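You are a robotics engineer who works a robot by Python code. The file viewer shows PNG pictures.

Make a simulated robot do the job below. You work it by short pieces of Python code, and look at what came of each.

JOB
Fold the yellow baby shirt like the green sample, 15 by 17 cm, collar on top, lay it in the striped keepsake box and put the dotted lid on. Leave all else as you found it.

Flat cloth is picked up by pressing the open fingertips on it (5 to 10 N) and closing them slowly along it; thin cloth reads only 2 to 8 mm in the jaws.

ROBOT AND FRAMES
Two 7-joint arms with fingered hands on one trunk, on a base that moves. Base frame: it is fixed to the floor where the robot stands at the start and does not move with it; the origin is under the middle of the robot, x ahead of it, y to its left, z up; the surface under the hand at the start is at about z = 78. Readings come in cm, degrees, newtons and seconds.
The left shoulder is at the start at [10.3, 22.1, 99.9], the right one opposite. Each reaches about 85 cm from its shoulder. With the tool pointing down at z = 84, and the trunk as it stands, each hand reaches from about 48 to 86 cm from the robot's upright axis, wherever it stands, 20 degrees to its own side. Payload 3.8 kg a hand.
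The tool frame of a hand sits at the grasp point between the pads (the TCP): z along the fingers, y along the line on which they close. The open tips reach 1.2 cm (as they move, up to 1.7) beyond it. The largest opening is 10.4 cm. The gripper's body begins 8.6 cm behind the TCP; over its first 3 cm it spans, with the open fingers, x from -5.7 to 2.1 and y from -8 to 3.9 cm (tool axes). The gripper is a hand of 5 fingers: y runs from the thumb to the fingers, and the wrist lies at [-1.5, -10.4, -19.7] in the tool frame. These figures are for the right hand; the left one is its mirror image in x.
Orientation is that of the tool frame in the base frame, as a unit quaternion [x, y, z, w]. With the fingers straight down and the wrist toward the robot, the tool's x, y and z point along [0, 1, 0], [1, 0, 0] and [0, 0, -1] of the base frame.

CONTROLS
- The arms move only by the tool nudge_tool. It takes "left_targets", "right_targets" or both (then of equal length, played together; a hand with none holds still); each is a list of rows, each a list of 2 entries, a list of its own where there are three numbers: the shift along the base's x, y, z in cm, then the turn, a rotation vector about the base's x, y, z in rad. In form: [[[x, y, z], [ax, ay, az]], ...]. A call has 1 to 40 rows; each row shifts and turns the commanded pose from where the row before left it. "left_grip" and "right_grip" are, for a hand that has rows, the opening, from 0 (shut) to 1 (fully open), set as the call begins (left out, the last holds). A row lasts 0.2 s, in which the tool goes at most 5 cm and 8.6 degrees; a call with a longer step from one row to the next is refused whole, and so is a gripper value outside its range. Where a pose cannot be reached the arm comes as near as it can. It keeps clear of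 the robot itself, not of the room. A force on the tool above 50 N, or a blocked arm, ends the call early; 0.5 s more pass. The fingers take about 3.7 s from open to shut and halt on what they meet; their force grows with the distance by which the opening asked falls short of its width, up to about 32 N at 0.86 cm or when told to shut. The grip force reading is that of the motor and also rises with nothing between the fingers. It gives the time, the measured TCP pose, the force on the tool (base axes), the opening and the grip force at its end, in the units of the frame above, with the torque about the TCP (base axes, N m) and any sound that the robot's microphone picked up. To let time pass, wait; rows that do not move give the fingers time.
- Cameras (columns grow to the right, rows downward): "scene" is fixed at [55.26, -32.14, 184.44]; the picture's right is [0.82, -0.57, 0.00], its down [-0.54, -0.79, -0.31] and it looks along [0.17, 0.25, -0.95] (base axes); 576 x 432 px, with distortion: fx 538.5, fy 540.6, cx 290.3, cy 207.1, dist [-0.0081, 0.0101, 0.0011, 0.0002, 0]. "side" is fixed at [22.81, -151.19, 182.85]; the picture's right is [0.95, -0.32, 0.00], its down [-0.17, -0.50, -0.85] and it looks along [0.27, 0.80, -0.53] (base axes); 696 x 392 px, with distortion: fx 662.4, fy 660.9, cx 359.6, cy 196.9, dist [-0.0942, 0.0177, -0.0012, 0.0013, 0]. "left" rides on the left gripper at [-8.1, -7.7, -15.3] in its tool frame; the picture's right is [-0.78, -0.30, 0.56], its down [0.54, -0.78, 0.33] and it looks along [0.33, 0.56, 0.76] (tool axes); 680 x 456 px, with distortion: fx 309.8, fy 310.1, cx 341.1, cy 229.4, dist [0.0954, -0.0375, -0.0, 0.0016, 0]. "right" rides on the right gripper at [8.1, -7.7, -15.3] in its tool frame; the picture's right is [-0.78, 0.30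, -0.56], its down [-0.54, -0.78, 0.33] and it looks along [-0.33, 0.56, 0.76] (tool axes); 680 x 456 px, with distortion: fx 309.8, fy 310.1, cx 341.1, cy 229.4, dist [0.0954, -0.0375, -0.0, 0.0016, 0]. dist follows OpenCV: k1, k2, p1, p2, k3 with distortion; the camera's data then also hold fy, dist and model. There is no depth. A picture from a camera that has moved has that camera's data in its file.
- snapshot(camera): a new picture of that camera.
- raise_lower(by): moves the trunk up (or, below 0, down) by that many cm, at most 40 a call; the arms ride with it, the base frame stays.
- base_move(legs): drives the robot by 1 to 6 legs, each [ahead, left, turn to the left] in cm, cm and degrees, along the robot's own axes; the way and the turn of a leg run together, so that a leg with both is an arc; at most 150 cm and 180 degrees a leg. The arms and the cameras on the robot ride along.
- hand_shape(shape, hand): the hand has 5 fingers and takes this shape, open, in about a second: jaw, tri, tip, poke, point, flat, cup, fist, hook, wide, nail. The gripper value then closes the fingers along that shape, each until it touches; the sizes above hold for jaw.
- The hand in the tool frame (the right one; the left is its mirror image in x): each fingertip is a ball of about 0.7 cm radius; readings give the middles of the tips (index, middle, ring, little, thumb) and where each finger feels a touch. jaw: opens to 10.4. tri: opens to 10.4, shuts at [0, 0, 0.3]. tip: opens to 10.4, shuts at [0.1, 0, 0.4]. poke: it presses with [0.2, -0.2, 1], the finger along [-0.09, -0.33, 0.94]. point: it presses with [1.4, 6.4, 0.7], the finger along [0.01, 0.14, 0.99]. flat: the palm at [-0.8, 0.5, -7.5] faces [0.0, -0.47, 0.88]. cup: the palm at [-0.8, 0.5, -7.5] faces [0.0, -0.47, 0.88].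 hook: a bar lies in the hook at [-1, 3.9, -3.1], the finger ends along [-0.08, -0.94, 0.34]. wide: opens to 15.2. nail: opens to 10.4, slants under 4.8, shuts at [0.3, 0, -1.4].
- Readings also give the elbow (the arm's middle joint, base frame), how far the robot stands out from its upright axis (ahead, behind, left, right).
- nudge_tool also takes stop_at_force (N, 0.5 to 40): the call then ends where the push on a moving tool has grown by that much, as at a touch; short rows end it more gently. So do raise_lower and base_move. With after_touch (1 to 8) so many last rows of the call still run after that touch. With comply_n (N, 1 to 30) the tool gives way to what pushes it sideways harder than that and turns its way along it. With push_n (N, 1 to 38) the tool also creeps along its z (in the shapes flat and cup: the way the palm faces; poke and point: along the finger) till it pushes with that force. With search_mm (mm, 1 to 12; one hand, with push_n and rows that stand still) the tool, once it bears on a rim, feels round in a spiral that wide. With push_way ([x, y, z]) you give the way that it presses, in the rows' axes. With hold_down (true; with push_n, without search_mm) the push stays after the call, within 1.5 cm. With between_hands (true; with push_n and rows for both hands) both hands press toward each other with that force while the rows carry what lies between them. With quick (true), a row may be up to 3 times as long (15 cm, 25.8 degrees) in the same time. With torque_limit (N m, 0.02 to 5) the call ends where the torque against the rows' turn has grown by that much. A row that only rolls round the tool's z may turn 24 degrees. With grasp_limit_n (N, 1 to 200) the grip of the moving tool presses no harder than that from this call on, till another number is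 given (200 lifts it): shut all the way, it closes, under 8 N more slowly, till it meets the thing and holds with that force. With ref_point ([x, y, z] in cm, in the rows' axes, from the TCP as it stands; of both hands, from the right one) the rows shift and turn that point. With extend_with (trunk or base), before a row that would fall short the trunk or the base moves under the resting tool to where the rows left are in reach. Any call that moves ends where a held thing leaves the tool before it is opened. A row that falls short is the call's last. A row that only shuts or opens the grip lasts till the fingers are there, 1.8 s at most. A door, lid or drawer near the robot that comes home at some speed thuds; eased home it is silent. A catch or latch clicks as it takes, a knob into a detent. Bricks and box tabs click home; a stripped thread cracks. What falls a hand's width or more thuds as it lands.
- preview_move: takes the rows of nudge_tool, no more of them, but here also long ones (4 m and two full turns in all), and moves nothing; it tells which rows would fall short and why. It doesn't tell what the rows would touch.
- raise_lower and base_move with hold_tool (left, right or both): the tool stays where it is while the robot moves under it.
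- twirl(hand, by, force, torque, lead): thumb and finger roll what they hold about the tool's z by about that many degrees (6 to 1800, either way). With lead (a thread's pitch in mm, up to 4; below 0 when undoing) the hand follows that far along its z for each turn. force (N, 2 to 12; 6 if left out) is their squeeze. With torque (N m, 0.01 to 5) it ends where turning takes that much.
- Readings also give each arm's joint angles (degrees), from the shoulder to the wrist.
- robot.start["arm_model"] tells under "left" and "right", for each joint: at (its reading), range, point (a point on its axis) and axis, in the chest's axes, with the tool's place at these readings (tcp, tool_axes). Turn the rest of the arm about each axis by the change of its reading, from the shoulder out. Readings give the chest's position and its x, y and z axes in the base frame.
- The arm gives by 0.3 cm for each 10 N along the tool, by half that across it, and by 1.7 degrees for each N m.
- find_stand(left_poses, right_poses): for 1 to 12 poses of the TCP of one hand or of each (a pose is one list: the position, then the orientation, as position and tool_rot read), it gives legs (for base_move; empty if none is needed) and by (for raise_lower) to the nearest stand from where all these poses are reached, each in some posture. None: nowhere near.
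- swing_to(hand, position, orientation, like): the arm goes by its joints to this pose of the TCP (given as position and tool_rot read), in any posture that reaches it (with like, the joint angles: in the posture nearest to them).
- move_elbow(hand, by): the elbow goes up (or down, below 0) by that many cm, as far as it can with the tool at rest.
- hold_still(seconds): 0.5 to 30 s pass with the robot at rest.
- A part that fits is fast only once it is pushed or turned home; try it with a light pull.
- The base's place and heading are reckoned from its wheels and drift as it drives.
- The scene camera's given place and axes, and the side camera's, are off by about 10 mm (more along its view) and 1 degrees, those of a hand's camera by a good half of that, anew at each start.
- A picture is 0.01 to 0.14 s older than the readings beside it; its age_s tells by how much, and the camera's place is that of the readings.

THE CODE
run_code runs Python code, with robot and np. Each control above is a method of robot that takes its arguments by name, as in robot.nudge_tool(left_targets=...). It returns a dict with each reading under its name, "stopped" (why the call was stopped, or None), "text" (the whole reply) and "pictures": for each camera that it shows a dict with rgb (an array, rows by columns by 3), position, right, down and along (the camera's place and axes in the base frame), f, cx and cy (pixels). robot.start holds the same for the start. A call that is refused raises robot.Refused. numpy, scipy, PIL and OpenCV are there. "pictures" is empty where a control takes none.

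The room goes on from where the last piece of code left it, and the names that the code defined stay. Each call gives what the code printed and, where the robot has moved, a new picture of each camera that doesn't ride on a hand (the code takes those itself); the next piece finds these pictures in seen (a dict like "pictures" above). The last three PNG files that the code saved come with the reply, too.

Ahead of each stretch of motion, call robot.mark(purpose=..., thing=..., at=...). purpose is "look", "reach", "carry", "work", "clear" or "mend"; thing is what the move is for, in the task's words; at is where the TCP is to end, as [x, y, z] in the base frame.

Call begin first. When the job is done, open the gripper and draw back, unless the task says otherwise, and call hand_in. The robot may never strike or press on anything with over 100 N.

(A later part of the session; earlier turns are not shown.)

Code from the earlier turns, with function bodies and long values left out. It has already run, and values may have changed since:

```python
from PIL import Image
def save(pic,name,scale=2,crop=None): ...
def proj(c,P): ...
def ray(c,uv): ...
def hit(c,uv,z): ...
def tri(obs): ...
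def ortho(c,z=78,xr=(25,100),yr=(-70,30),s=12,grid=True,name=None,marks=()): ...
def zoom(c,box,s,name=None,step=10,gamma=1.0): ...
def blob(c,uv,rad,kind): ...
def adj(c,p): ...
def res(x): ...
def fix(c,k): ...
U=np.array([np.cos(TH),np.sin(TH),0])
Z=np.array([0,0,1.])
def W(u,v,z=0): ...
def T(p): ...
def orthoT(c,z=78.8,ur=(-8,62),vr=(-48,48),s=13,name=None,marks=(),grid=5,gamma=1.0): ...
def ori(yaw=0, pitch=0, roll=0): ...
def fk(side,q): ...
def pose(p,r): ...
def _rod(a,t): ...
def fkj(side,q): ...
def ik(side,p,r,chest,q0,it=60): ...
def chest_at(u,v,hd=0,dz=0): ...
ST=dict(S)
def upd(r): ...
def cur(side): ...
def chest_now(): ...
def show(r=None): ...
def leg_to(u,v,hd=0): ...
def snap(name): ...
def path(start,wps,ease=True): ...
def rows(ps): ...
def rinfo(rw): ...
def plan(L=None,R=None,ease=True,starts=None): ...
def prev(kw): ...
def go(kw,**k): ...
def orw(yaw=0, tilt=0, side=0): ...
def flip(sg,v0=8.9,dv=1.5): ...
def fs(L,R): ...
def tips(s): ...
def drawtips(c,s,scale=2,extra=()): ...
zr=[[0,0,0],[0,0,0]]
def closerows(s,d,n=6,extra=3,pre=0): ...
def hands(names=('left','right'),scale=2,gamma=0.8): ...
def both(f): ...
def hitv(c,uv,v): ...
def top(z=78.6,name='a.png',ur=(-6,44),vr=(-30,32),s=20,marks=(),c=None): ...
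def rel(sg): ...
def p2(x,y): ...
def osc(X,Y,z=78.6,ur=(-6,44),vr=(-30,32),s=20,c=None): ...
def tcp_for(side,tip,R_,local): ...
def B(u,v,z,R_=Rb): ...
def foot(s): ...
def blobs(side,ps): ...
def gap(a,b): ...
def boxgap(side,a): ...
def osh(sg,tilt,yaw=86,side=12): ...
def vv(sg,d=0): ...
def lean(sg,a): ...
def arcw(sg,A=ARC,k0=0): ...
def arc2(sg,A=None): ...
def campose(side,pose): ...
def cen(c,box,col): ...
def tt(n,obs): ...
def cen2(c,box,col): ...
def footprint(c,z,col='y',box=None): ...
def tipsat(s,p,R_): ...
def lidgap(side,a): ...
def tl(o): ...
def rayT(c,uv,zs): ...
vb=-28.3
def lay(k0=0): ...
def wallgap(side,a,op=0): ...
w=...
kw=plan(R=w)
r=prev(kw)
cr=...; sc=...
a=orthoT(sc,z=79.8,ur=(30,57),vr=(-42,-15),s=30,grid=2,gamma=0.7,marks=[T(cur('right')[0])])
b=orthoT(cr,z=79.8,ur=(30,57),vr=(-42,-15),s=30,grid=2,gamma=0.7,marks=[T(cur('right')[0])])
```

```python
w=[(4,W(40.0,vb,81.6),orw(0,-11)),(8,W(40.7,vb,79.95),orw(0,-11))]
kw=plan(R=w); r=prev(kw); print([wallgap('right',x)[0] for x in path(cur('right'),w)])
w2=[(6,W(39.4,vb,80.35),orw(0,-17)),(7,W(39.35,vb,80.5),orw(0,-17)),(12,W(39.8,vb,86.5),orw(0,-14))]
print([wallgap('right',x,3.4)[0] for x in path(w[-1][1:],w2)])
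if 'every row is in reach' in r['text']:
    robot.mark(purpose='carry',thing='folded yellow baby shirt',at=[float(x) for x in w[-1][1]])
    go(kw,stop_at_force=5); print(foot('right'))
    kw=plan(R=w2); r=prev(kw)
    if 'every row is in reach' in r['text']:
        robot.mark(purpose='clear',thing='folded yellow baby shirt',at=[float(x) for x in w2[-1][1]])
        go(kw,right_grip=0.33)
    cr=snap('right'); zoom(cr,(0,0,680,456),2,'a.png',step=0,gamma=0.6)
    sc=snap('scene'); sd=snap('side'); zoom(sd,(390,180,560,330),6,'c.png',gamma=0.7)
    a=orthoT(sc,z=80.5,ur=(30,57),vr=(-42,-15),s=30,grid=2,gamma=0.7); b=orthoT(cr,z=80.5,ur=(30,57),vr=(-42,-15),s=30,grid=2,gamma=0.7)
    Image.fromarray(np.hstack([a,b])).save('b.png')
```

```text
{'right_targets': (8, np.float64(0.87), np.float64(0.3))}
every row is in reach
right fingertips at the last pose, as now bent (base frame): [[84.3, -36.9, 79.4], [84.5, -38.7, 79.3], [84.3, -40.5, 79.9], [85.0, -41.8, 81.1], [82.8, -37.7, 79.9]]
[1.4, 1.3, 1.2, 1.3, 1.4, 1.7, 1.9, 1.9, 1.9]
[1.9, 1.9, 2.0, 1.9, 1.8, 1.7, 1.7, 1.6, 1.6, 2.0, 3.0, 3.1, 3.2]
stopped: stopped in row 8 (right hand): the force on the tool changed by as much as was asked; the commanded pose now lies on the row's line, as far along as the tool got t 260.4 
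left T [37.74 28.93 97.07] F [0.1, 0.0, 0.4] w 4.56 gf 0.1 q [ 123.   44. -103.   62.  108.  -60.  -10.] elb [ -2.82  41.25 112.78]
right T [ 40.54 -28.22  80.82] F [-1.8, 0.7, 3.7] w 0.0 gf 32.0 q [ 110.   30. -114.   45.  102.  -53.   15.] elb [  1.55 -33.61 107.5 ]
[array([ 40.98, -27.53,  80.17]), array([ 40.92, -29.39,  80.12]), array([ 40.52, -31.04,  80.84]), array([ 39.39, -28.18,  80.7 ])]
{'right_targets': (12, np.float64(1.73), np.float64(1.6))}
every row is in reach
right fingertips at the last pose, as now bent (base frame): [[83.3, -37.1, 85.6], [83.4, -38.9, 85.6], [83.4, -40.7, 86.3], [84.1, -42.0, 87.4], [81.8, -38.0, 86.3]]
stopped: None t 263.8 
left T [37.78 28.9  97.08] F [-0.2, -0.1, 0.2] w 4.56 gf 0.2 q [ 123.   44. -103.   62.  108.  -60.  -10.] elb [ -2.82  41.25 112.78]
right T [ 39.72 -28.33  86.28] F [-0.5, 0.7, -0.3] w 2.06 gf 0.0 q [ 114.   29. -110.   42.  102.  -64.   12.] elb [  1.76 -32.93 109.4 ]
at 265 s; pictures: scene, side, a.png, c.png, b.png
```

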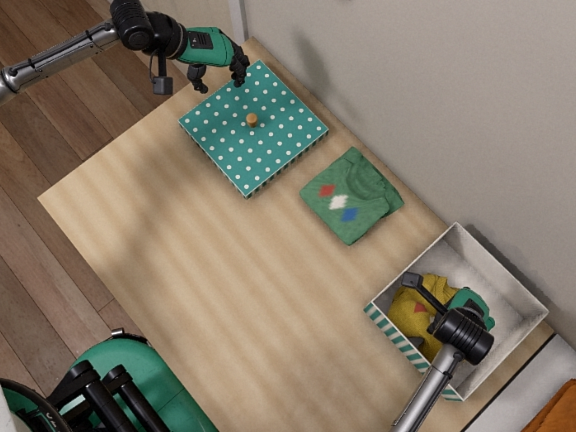

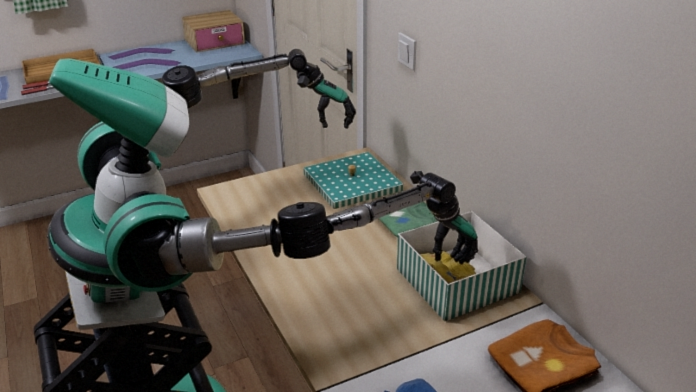

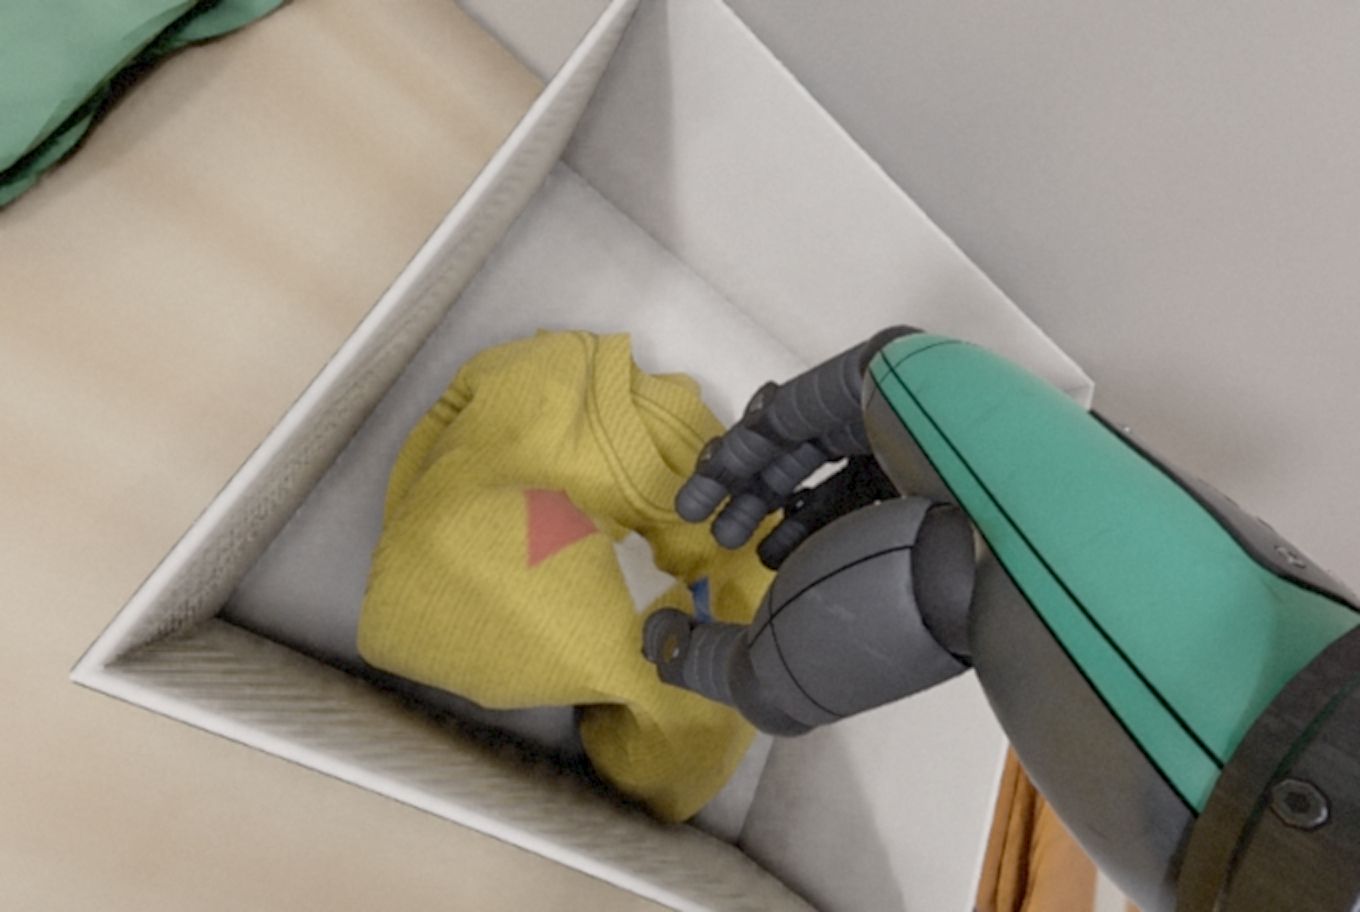

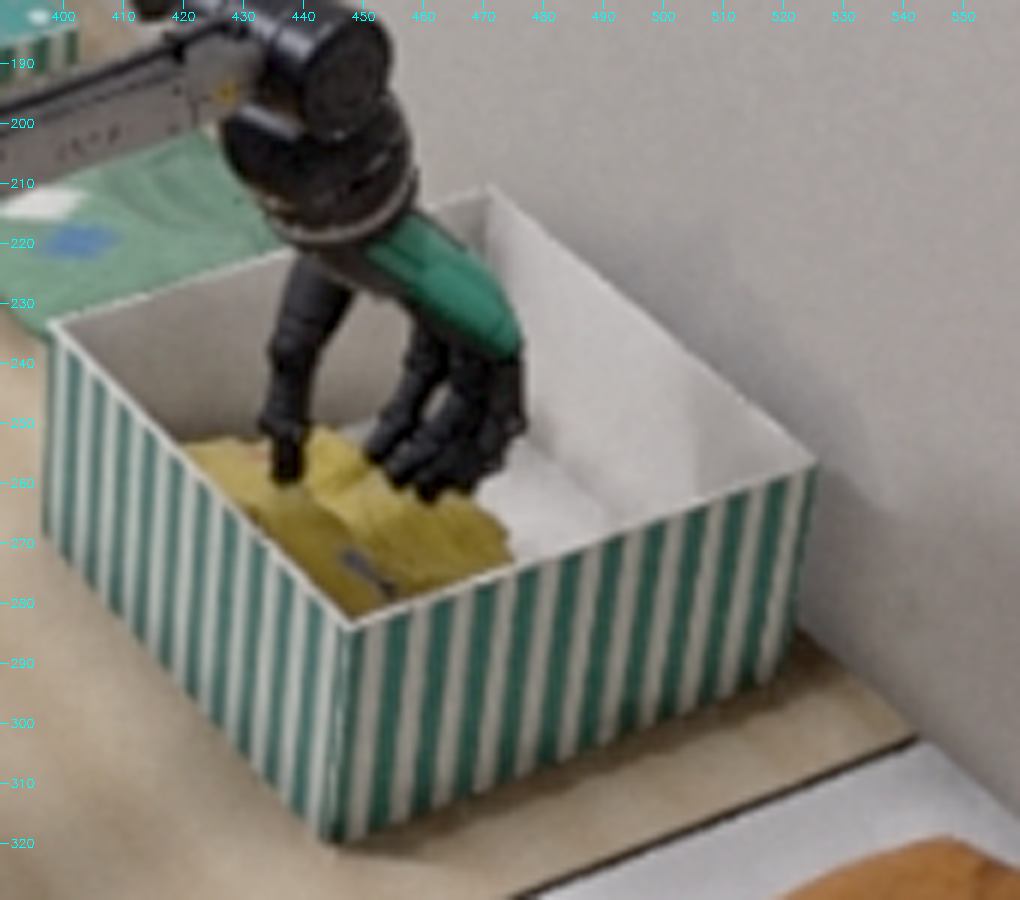

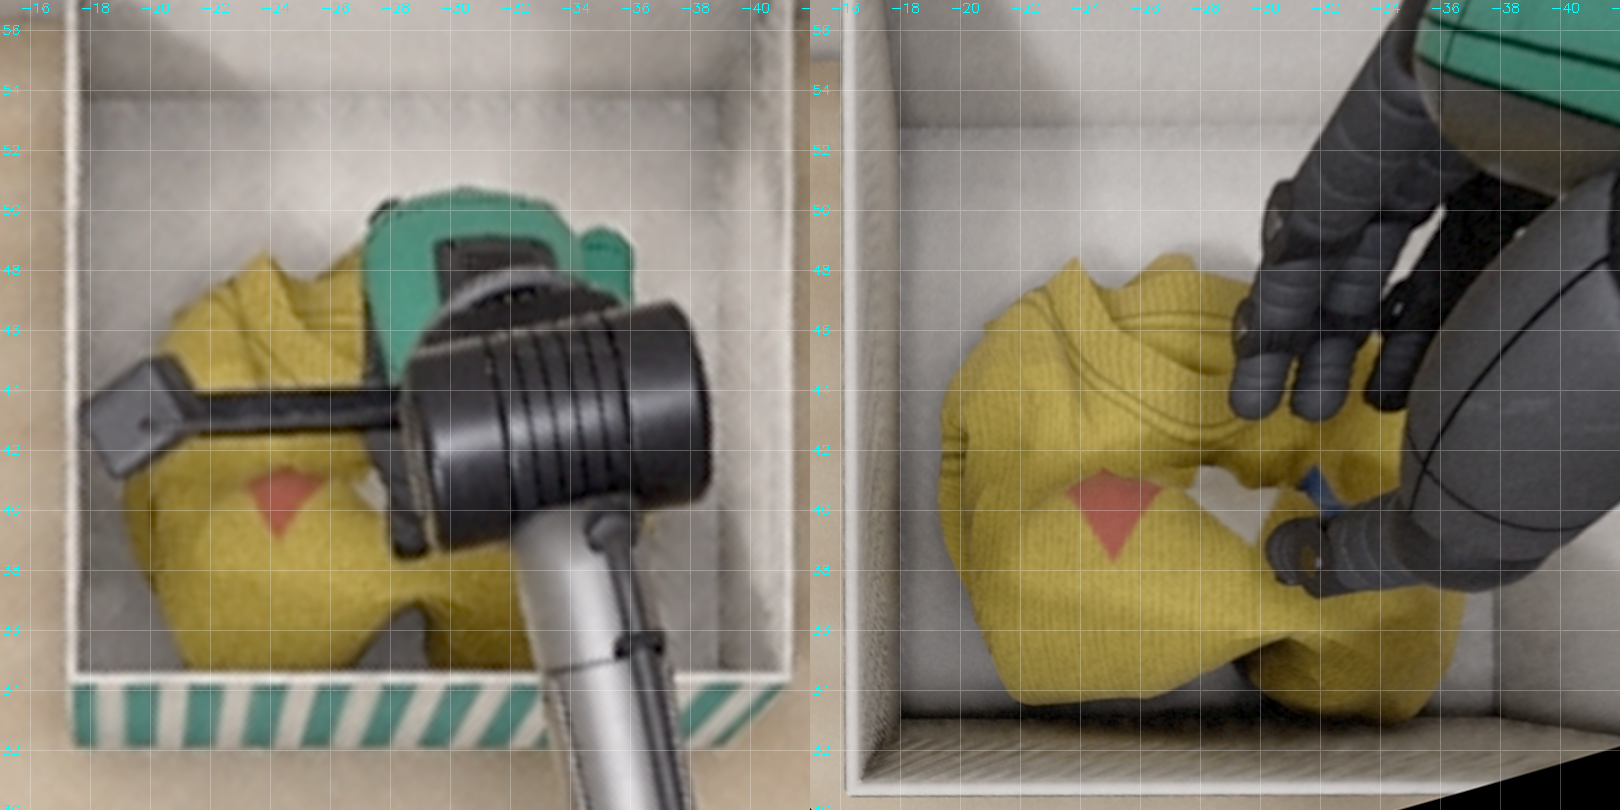

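```python
print(ST['right_fingertips'],ST['right_grip_width'])
print('red tip',tt('redtip',[(sc,proj(sc,W(39.0,-24.3,80.5))),(cr,p2(530,567))]).shape)
def spread_pose(uf,zf,o,pitch,v=vb):
    R_=orw(0,pitch); return W(uf,v,zf)-R_.apply([0,o/2+0.7,0.4]),R_
p1,R1=spread_pose(43.2,80.5,4.4,-17)
w=[(4,p1+Z*3.8,R1),(9,p1,R1)]
kw=plan(R=w); r=prev(kw); print([wallgap('right',x,4.4)[0] for x in path(cur('right'),w)],T(p1))
if 'every row is in reach' in r['text']:
    robot.mark(purpose='work',thing='smooth the yellow baby shirt in the box',at=[float(x) for x in p1])
    r=go(kw,right_grip=0.42,stop_at_force=3); print(foot('right'),r.get('right_touch'))
    cr=snap('right'); zoom(cr,(0,0,680,456),2,'a.png',step=0,gamma=0.6)
```

```text
[[0.5, 2.03, 0.37], [-1.14, 1.88, 0.41], [-2.78, 1.52, 0.06], [-4.23, 1.69, -1.23], [0.0, -1.66, 0.25]] 2.06
redtip [ 37.85 -24.05  85.1 ] [[-0.0, 0.0], [0.1, -0.1]]
red tip (3,)
{'right_targets': (9, np.float64(1.05), np.float64(0.9))}
every row is in reach
right fingertips at the last pose, as now bent (base frame): [[85.9, -36.8, 80.6], [86.1, -38.5, 80.6], [86.6, -40.2, 81.0], [87.3, -41.6, 82.1], [81.3, -38.1, 82.2]]
[3.1, 3.2, 3.5, 3.9, 4.0, 4.0, 3.7, 3.2, 2.9, 2.9] [ 40.54 -28.3   81.73]
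stopped: None t 267.5 
left T [37.77 28.93 97.06] F [-0.4, 0.0, 0.3] w 4.56 gf 0.0 q [ 123.   44. -103.   62.  108.  -60.  -10.] elb [ -2.82  41.25 112.78]
right T [ 40.49 -28.28  81.78] F [-0.4, 0.5, 0.6] w 4.26 gf 0.2 q [ 106.   21. -107.   26.  104.  -64.    4.] elb [  3.35 -29.13 106.09]
[array([ 43.03, -27.68,  80.47]), array([ 43.15, -29.37,  80.54]), array([ 43.38, -31.06,  80.93]), array([ 37.47, -28.38,  82.34])] None
at 268 s; pictures: scene, side, a.png
```

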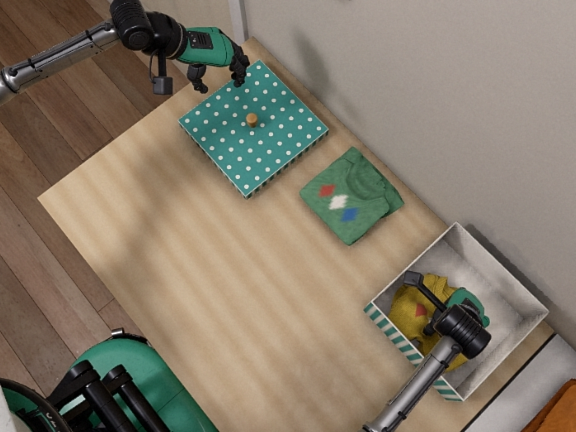

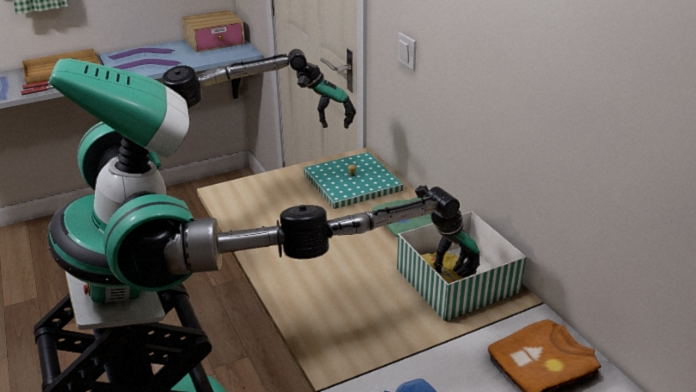

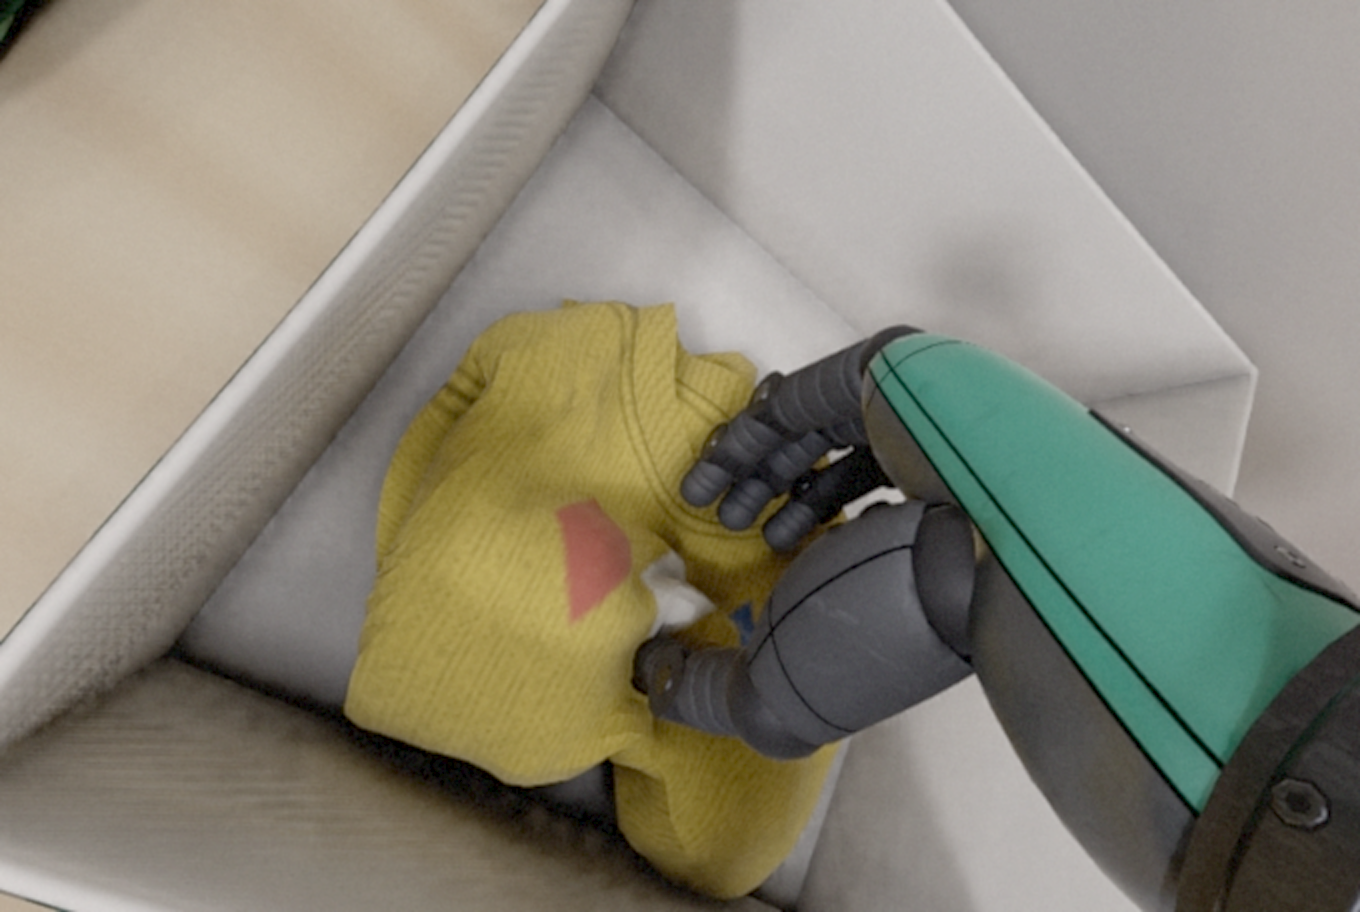

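```python
r=go(dict(right_targets=[zr]*3),push_n=3,push_way=[0,0,-1]); f=foot('right'); print(f,r.get('right_touch'))
zf=(f[0][2]+f[1][2])/2
w=[(k,)+spread_pose(43.1+3.5*a,zf,4.3+4.2*a,-17+9*a) for k,a in((2,0.22),(4,0.5),(6,0.78),(8,1.0))]
kw=plan(R=w,ease=False); kw['right_targets']+=[zr]; r=prev(kw); print([wallgap('right',x[1:],8.5)[:2] for x in w])
if 'every row is in reach' in r['text']:
    r=go(kw,right_grip=0.82,push_n=3,push_way=[0,0,-1]); print(foot('right'),r.get('right_touch'))
    cr=snap('right'); zoom(cr,(0,0,680,456),2,'a.png',step=0,gamma=0.6)
    sc=snap('scene')
    a=orthoT(sc,z=80.5,ur=(30,57),vr=(-42,-15),s=30,grid=2,gamma=0.7); b=orthoT(cr,z=80.5,ur=(30,57),vr=(-42,-15),s=30,grid=2,gamma=0.7)
    Image.fromarray(np.hstack([a,b])).save('b.png')
```

```text
stopped: None t 268.6 
left T [37.77 28.92 97.07] F [-0.5, 0.0, 0.4] w 4.56 gf 0.0 q [ 123.   44. -103.   62.  108.  -60.  -10.] elb [ -2.82  41.25 112.78]
right T [ 40.49 -28.38  81.4 ] F [-0.5, 0.5, 1.0] w 4.16 gf 0.0 q [ 106.   21. -106.   26.  104.  -64.    4.] elb [  3.36 -29.03 105.88]
[array([ 43.14, -27.79,  80.13]), array([ 43.16, -29.46,  80.16]), array([ 43.38, -31.15,  80.55]), array([ 37.52, -28.41,  81.84])] None
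{'right_targets': (9, np.float64(0.18), np.float64(1.3))}
every row is in reach
right fingertips at the last pose, as now bent (base frame): [[87.7, -36.5, 80.4], [87.9, -38.2, 80.4], [88.3, -39.8, 80.8], [88.8, -41.3, 82.0], [82.0, -38.0, 81.4]]
[[2.4, 6.9], [2.7, 6.7], [2.8, 6.5], [2.8, 6.3]]
stopped: None t 271.4 
left T [37.76 28.92 97.08] F [-0.2, -0.1, 0.2] w 4.56 gf 0.1 q [ 123.   44. -103.   62.  108.  -60.  -10.] elb [ -2.82  41.25 112.78]
right T [ 41.74 -28.23  80.66] F [-0.5, 0.1, 1.4] w 8.64 gf 0.1 q [ 107.   30. -108.   43.   98.  -52.   14.] elb [  1.81 -33.24 106.41]
[array([ 46.62, -27.61,  79.47]), array([ 46.55, -29.34,  79.55]), array([ 46.64, -30.98,  80.  ]), array([ 36.64, -28.31,  81.06])] None
at 272 s; pictures: scene, side, a.png, b.png
```

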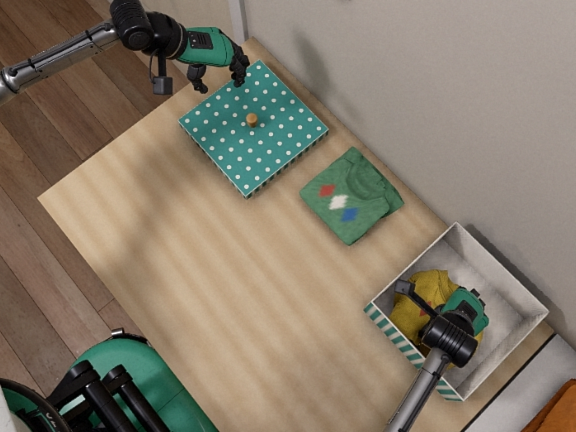

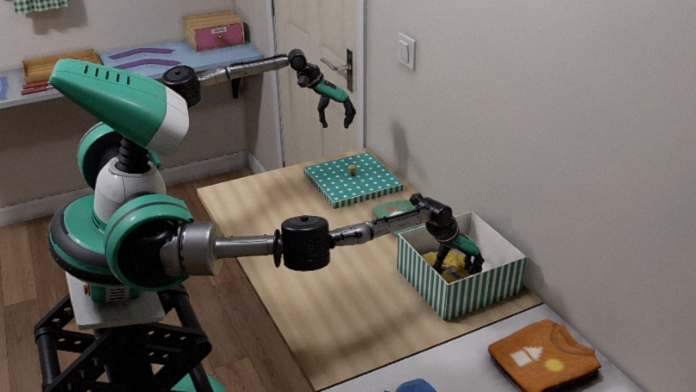

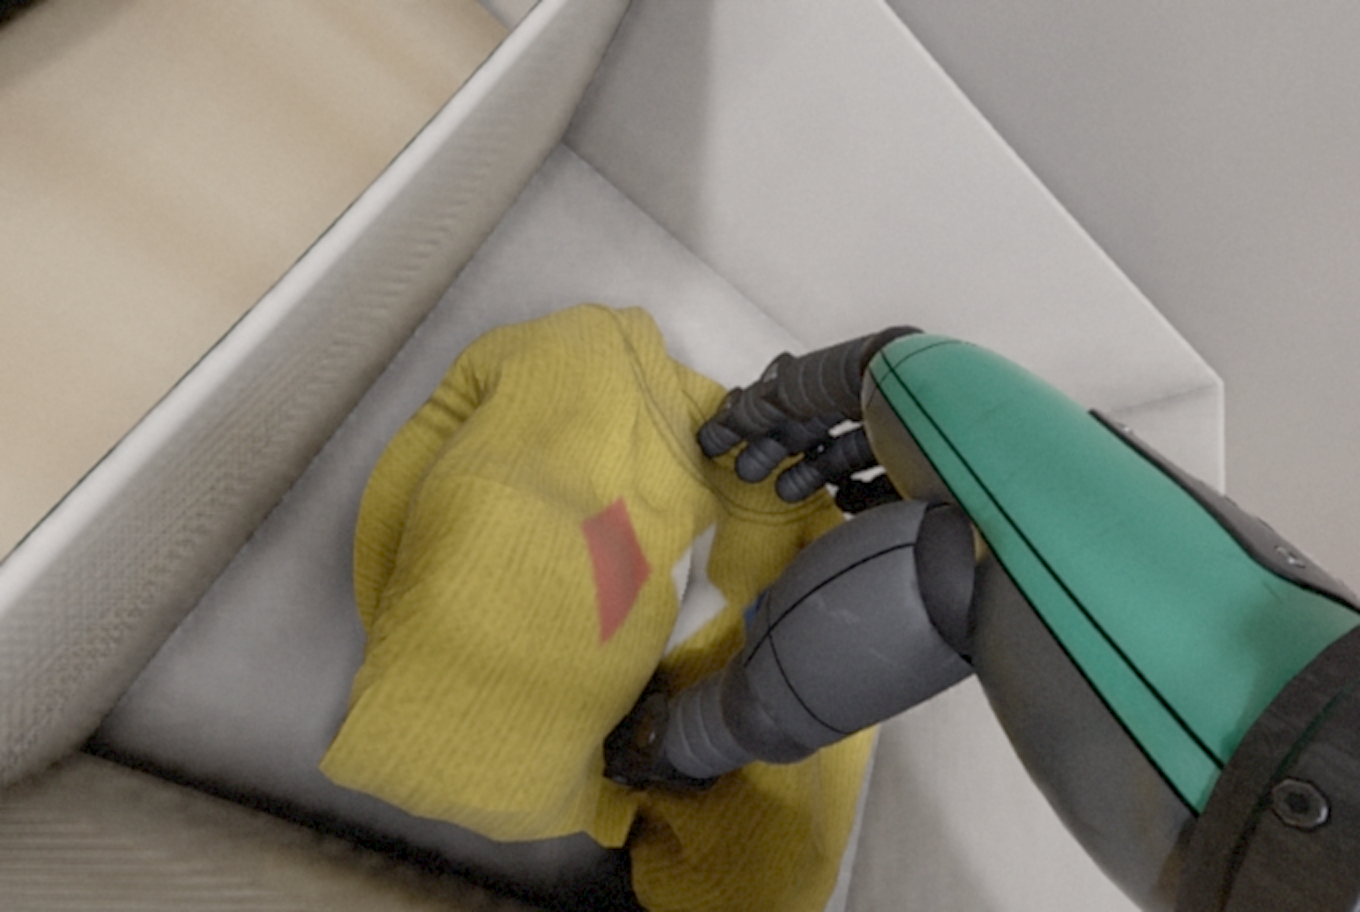

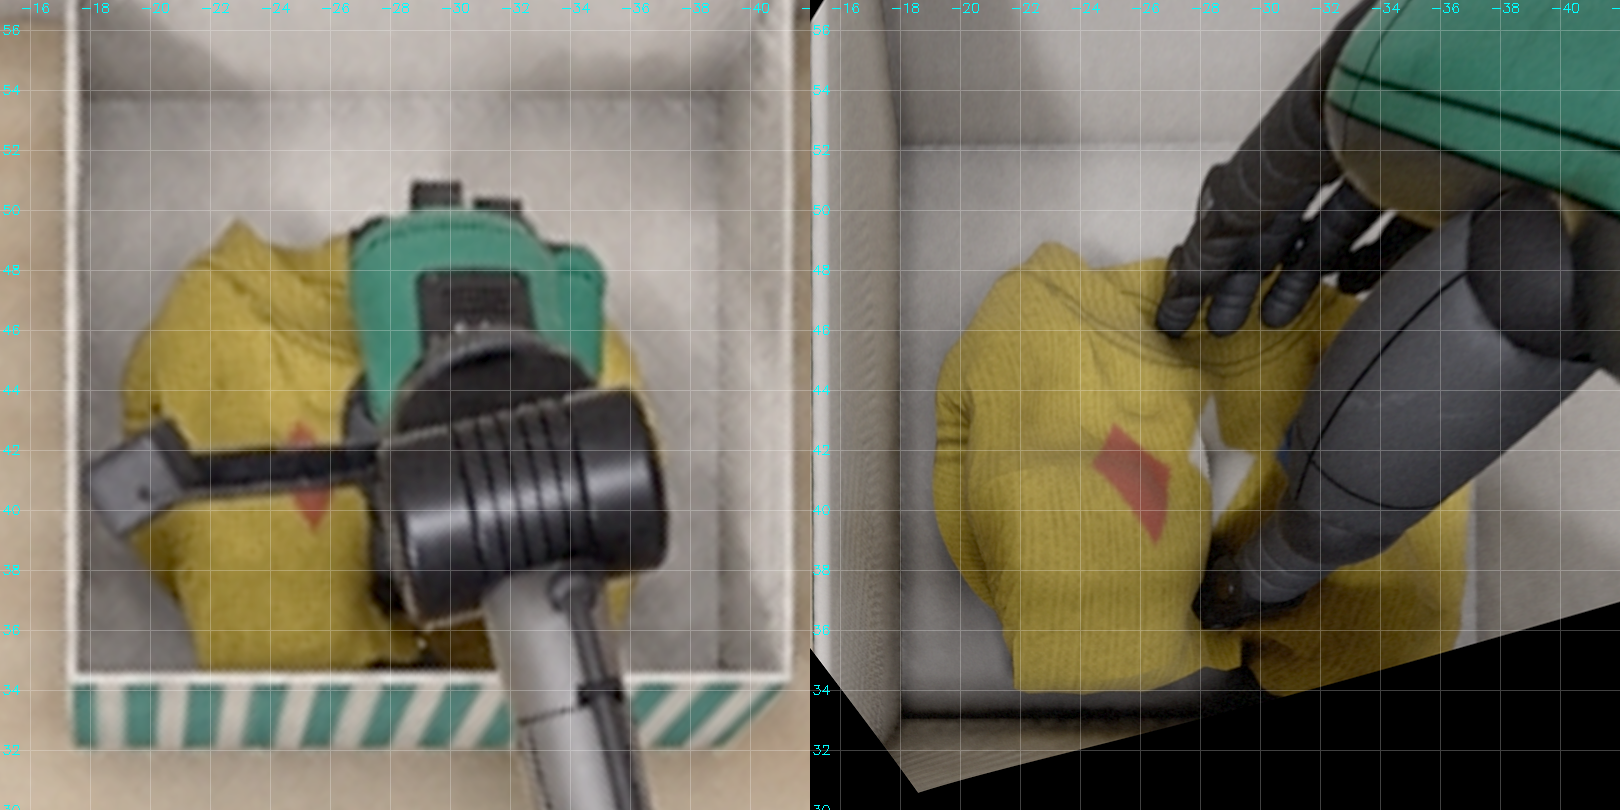

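```python
w=[(5,W(41.7,vb-0.2,85.5),orw(0,-8)),(13,W(40.5,-35.5,93),orw(0,-8))]
kw=plan(R=w); r=prev(kw); print([min(wallgap('right',x,8.6)) for x in path(cur('right'),w)])
if 'every row is in reach' in r['text'] and min(min(wallgap('right',x,8.6)) for x in path(cur('right'),w))>1:
    robot.mark(purpose='clear',thing='yellow baby shirt in the box',at=[float(x) for x in w[-1][1]])
    go(kw)
    cr=snap('right'); zoom(cr,(0,0,680,456),2,'a.png',step=0,gamma=0.6)
    sc=snap('scene'); sd=snap('side'); zoom(sd,(390,180,560,330),6,'c.png',gamma=0.7)
    a=orthoT(sc,z=80.5,ur=(30,57),vr=(-42,-15),s=30,grid=2,gamma=0.7); b=orthoT(cr,z=80.5,ur=(30,57),vr=(-42,-15),s=30,grid=2,gamma=0.7)
    Image.fromarray(np.hstack([a,b])).save('b.png')
```

```text
{'right_targets': (13, np.float64(1.77), np.float64(0.1))}
every row is in reach
right fingertips at the last pose, as now bent (base frame): [[89.6, -43.6, 91.9], [89.7, -45.3, 91.9], [90.0, -47.0, 92.3], [90.4, -48.3, 93.8], [79.8, -45.6, 93.4]]
[2.6, 2.7, 2.8, 3.0, 3.2, 3.2, 3.1, 3.0, 2.8, 2.6, 2.5, 2.6, 2.8, 2.9]
stopped: None t 274.6 
left T [37.79 28.9  97.05] F [-0.3, -0.1, 0.1] w 4.56 gf 0.1 q [ 123.   44. -103.   62.  108.  -60.  -10.] elb [ -2.82  41.25 112.78]
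right T [ 40.52 -35.58  92.96] F [-0.1, 0.2, -0.2] w 8.6 gf 0.0 q [ 117.   35. -105.   38.  102.  -65.    2.] elb [  0.19 -35.34 111.09]
at 275 s; pictures: scene, side, a.png, c.png, b.png
```

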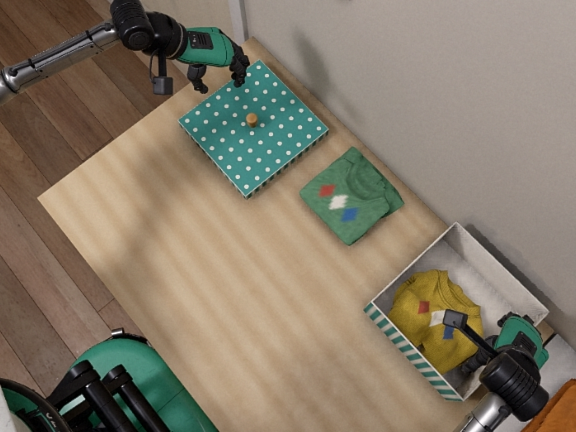

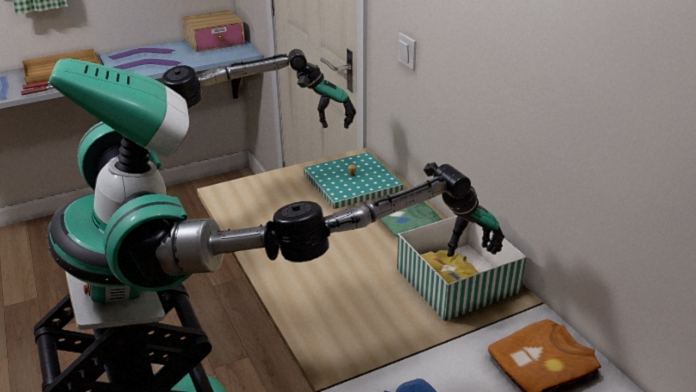

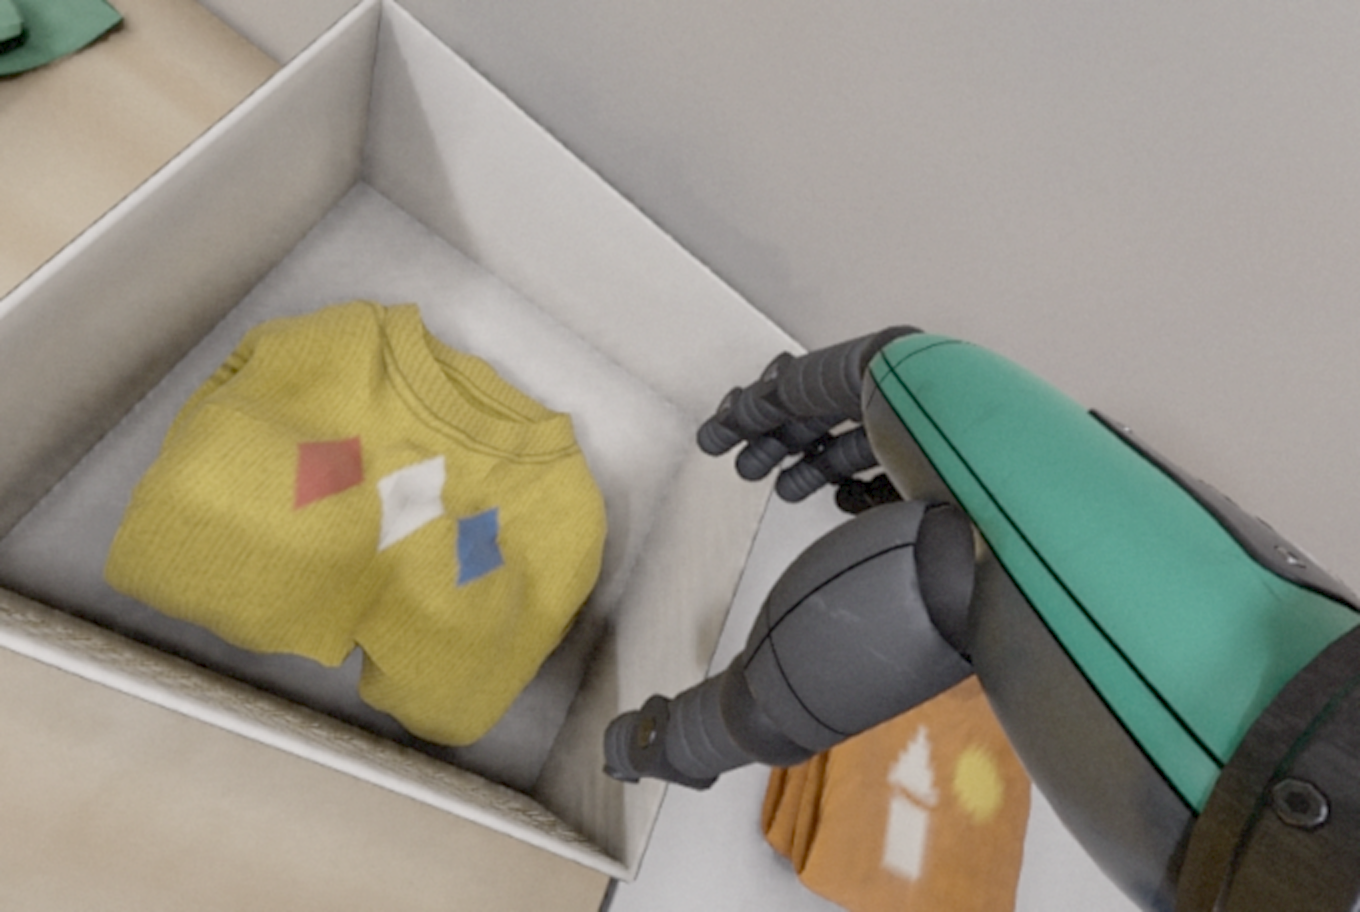

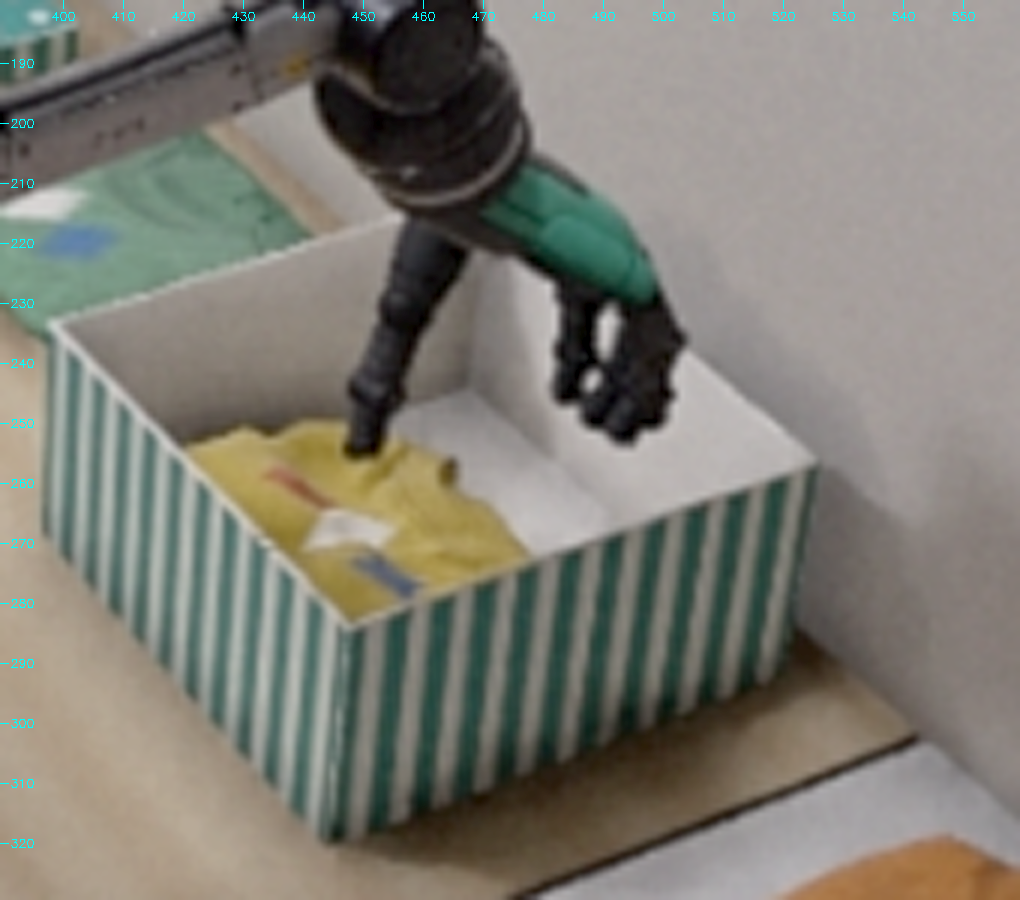

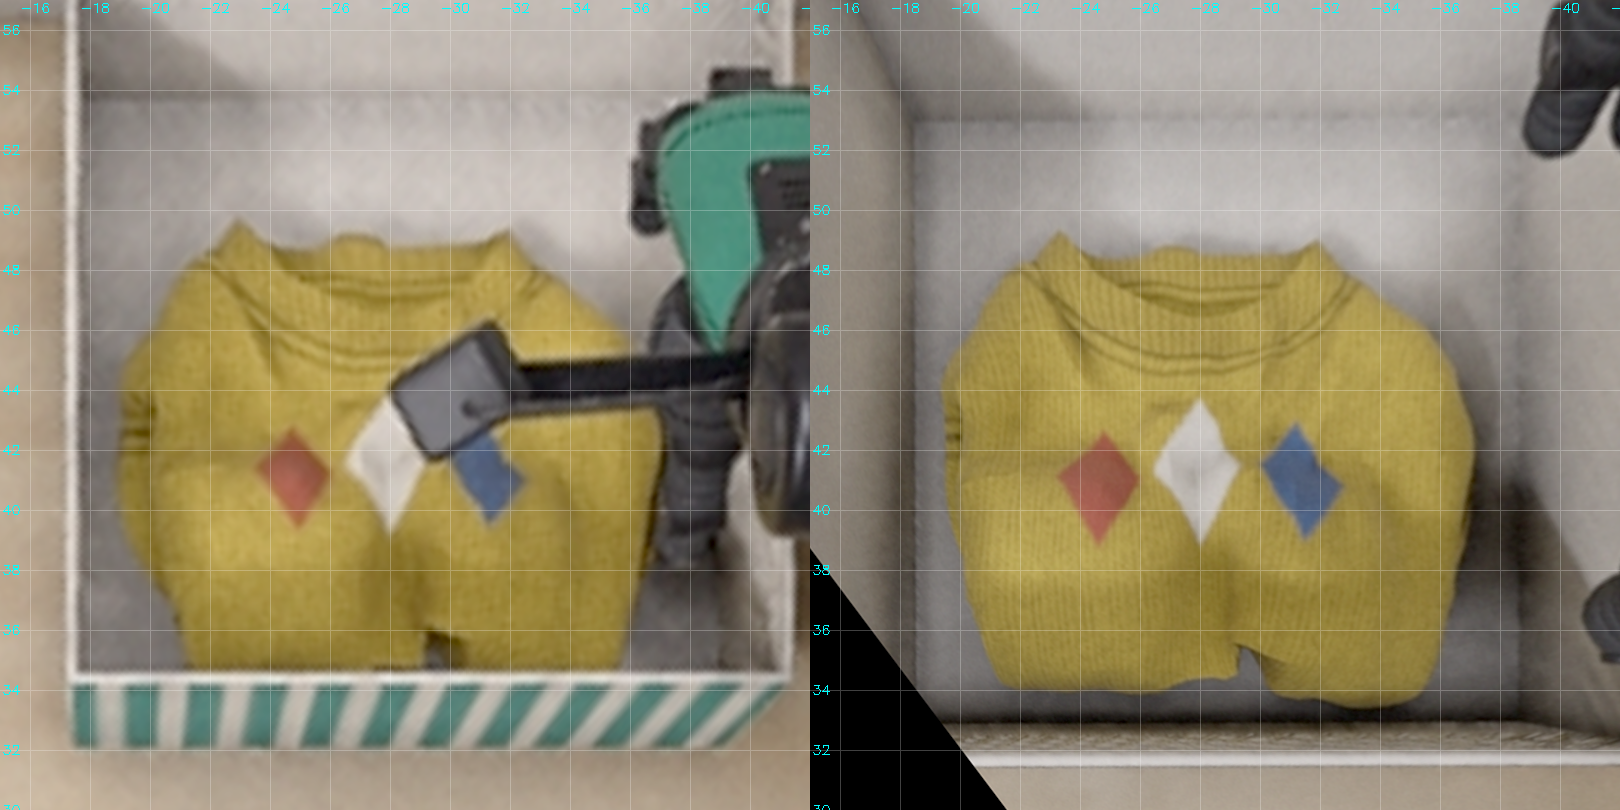

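```python
def so(u,v): return proj(sc,W(u,v,80.5))
def ro(u,v): return proj(cr,W(u,v,80.5))
def ab(xa,ya): return (57-ya/30,-15-xa/30)
def sdp(x,y): return (390+(x+0.5)/6-0.5,180+(y+0.5)/6-0.5)
feats={'red lo':((299,531),(1099,546),(263,470)),'red hi':((292,429),(1104,432),(338,512)),'white lo':((391,538),(1200,545),(303,545)),'blue lo':((490,523),(1305,541),(352,560)),'collar L':((237,219),(1060,231),(452,458)),'collar R':((509,231),(1319,240),None),'notch':((428,630),(1240,645),None),'Lseam':((135,432),(953,432),None)}
for k,(a_,b_,c_) in feats.items():
    obs=[(sc,so(*ab(*a_))),(cr,ro(*ab(b_[0]-810,b_[1])))]
    P,e=tri(obs); s=f'{k}: sc+R {T(P)}'
    if c_: P2,e2=tri([obs[0],(sd,sdp(*c_))]); s+=f'  sc+sd {T(P2)} {e2[1]}'
    print(s)
print('floor corners by R',[T(hit(cr,p2(*x),78.55)) for x in((360,183),(530,795))],'rim',[T(hit(cr,p2(*x),89.15)) for x in((635,880),)])
print(footprint(cr,80.5,box=(50,150,310,380)),footprint(cr,81.5,box=(50,150,310,380)))
```

```text
red lo: sc+R [ 38.45 -24.84  83.58]  sc+sd [ 38.41 -24.78  84.47] [-0.5  0.1]
red hi: sc+R [ 42.76 -24.76  80.11]  sc+sd [ 42.59 -24.71  80.78] [ 0.1 -0.1]
white lo: sc+R [ 38.61 -27.91  82.25]  sc+sd [ 38.56 -27.86  82.69] [-0.2  0. ]
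blue lo: sc+R [ 38.21 -30.69  85.85]  sc+sd [ 38.74 -30.94  84.02] [-0.3  0. ]
collar L: sc+R [ 50.6  -23.    77.91]  sc+sd [ 49.81 -22.89  79.89] [ 0.4 -0.2]
collar R: sc+R [ 49.96 -32.25  78.56]
notch: sc+R [ 35.45 -29.08  82.95]
Lseam: sc+R [ 42.88 -19.51  79.49]
floor corners by R [array([ 53.99, -17.98,  78.55]), array([ 32.91, -39.43,  78.55])] rim [array([ 32.64, -39.59,  89.15])]
{'centre': array([ 41.3, -28.3]), 'size': array([18.1, 15.7]), 'ang': 85.2, 'area': 229.0, 'u': (np.float32(33.0), np.float32(49.1)), 'v': (np.float32(-37.3), np.float32(-19.5))} {'centre': array([ 41.1, -28.2]), 'size': array([17.5, 15.1]), 'ang': 85.2, 'area': 213.0, 'u': (np.float32(33.1), np.float32(48.6)), 'v': (np.float32(-37.0), np.float32(-19.8))}
at 275 s; pictures: none, as the robot has not moved
```

```python
vA=-27.8
w=[(7,W(42.8,-29.3,88),orw(0,-3)),(13,W(43.2,vA,81.5),orw(0,0)),(15,W(43.2,vA,80.2),orw(0,0))]
kw=plan(R=w); r=prev(kw); P=path(cur('right'),w)
g=[min(wallgap('right',x,max(2,8.6-0.5*i))) for i,x in enumerate(P)]; print(g)
if 'every row is in reach' in r['text'] and min(g)>1:
    robot.mark(purpose='work',thing='smooth the yellow baby shirt in the box',at=[float(x) for x in W(45.5,vA,79.9)])
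    go(kw,right_grip=0.19)
    r=go(dict(right_targets=[zr]*3),push_n=7,push_way=[0,0,-1]); print(foot('right'),r.get('right_touch'))
    kw=plan(R=[(7,cur('right')[0]+U*2.3,cur('right')[1])]); r=prev(kw)
    if 'every row is in reach' in r['text']:
        r=go(kw,push_n=7,push_way=[0,0,-1]); print(foot('right'),r.get('right_touch'))
    cr=snap('right'); zoom(cr,(0,0,680,456),2,'a.png',step=0,gamma=0.6)
    sc=snap('scene')
    a=orthoT(sc,z=80.5,ur=(30,57),vr=(-42,-15),s=30,grid=2,gamma=0.7); b=orthoT(cr,z=80.5,ur=(30,57),vr=(-42,-15),s=30,grid=2,gamma=0.7)
    Image.fromarray(np.hstack([a,b])).save('b.png')
```

```text
{'right_targets': (15, np.float64(1.59), np.float64(1.0))}
every row is in reach
right fingertips at the last pose, as now bent (base frame): [[91.2, -35.5, 79.9], [91.5, -37.2, 79.9], [91.7, -38.8, 80.3], [91.7, -40.3, 81.8], [81.4, -37.5, 79.9]]
[2.8, 2.7, 2.7, 2.9, 3.1, 3.6, 4.3, 4.9, 5.1, 4.5, 3.8, 3.4, 3.1, 2.6, 2.4, 2.4]
stopped: None t 278.0 
left T [37.76 28.93 97.08] F [-0.2, 0.1, 0.1] w 4.56 gf 0.1 q [ 123.   44. -103.   62.  108.  -60.  -10.] elb [ -2.82  41.24 112.7 ]
right T [ 43.17 -27.78  80.33] F [0.1, 0.6, 1.5] w 1.94 gf 0.1 q [ 108.   34. -110.   52.   90.  -42.   23.] elb [  0.82 -35.13 106.5 ]
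stopped: None t 279.2 
left T [37.73 28.93 97.08] F [-0.2, 0.0, 0.1] w 4.56 gf 0.0 q [ 123.   44. -103.   62.  108.  -60.  -10.] elb [ -2.82  41.24 112.7 ]
right T [ 43.21 -27.77  80.05] F [0.1, 0.4, 4.7] w 2.1 gf 0.1 q [ 107.   34. -110.   51.   89.  -42.   23.] elb [  0.91 -35.04 106.3 ]
[array([ 44.93, -27.13,  79.76]), array([ 44.91, -28.82,  79.66]), array([ 44.87, -30.54,  80.07]), array([ 41.48, -27.81,  79.72])] None
{'right_targets': (7, np.float64(0.49), np.float64(0.0))}
every row is in reach
right fingertips at the last pose, as now bent (base frame): [[90.2, -35.6, 79.5], [90.4, -37.2, 79.4], [90.7, -39.0, 79.8], [91.2, -40.4, 81.0], [86.8, -36.7, 79.5]]
stopped: None t 281.1 
left T [37.64 28.95 97.15] F [-0.1, 0.1, 0.0] w 4.56 gf 0.1 q [ 123.   44. -103.   62.  108.  -60.  -10.] elb [ -2.82  41.24 112.7 ]
right T [ 45.43 -27.74  79.98] F [-3.2, -0.7, 7.4] w 2.02 gf 0.1 q [ 103.   26. -106.   37.   94.  -43.   14.] elb [  2.47 -31.54 104.78]
[array([ 47.15, -27.17,  79.64]), array([ 47.09, -28.78,  79.57]), array([ 47.09, -30.51,  80.  ]), array([ 43.75, -27.68,  79.79])] None
at 281 s; pictures: scene, side, a.png, b.png
```

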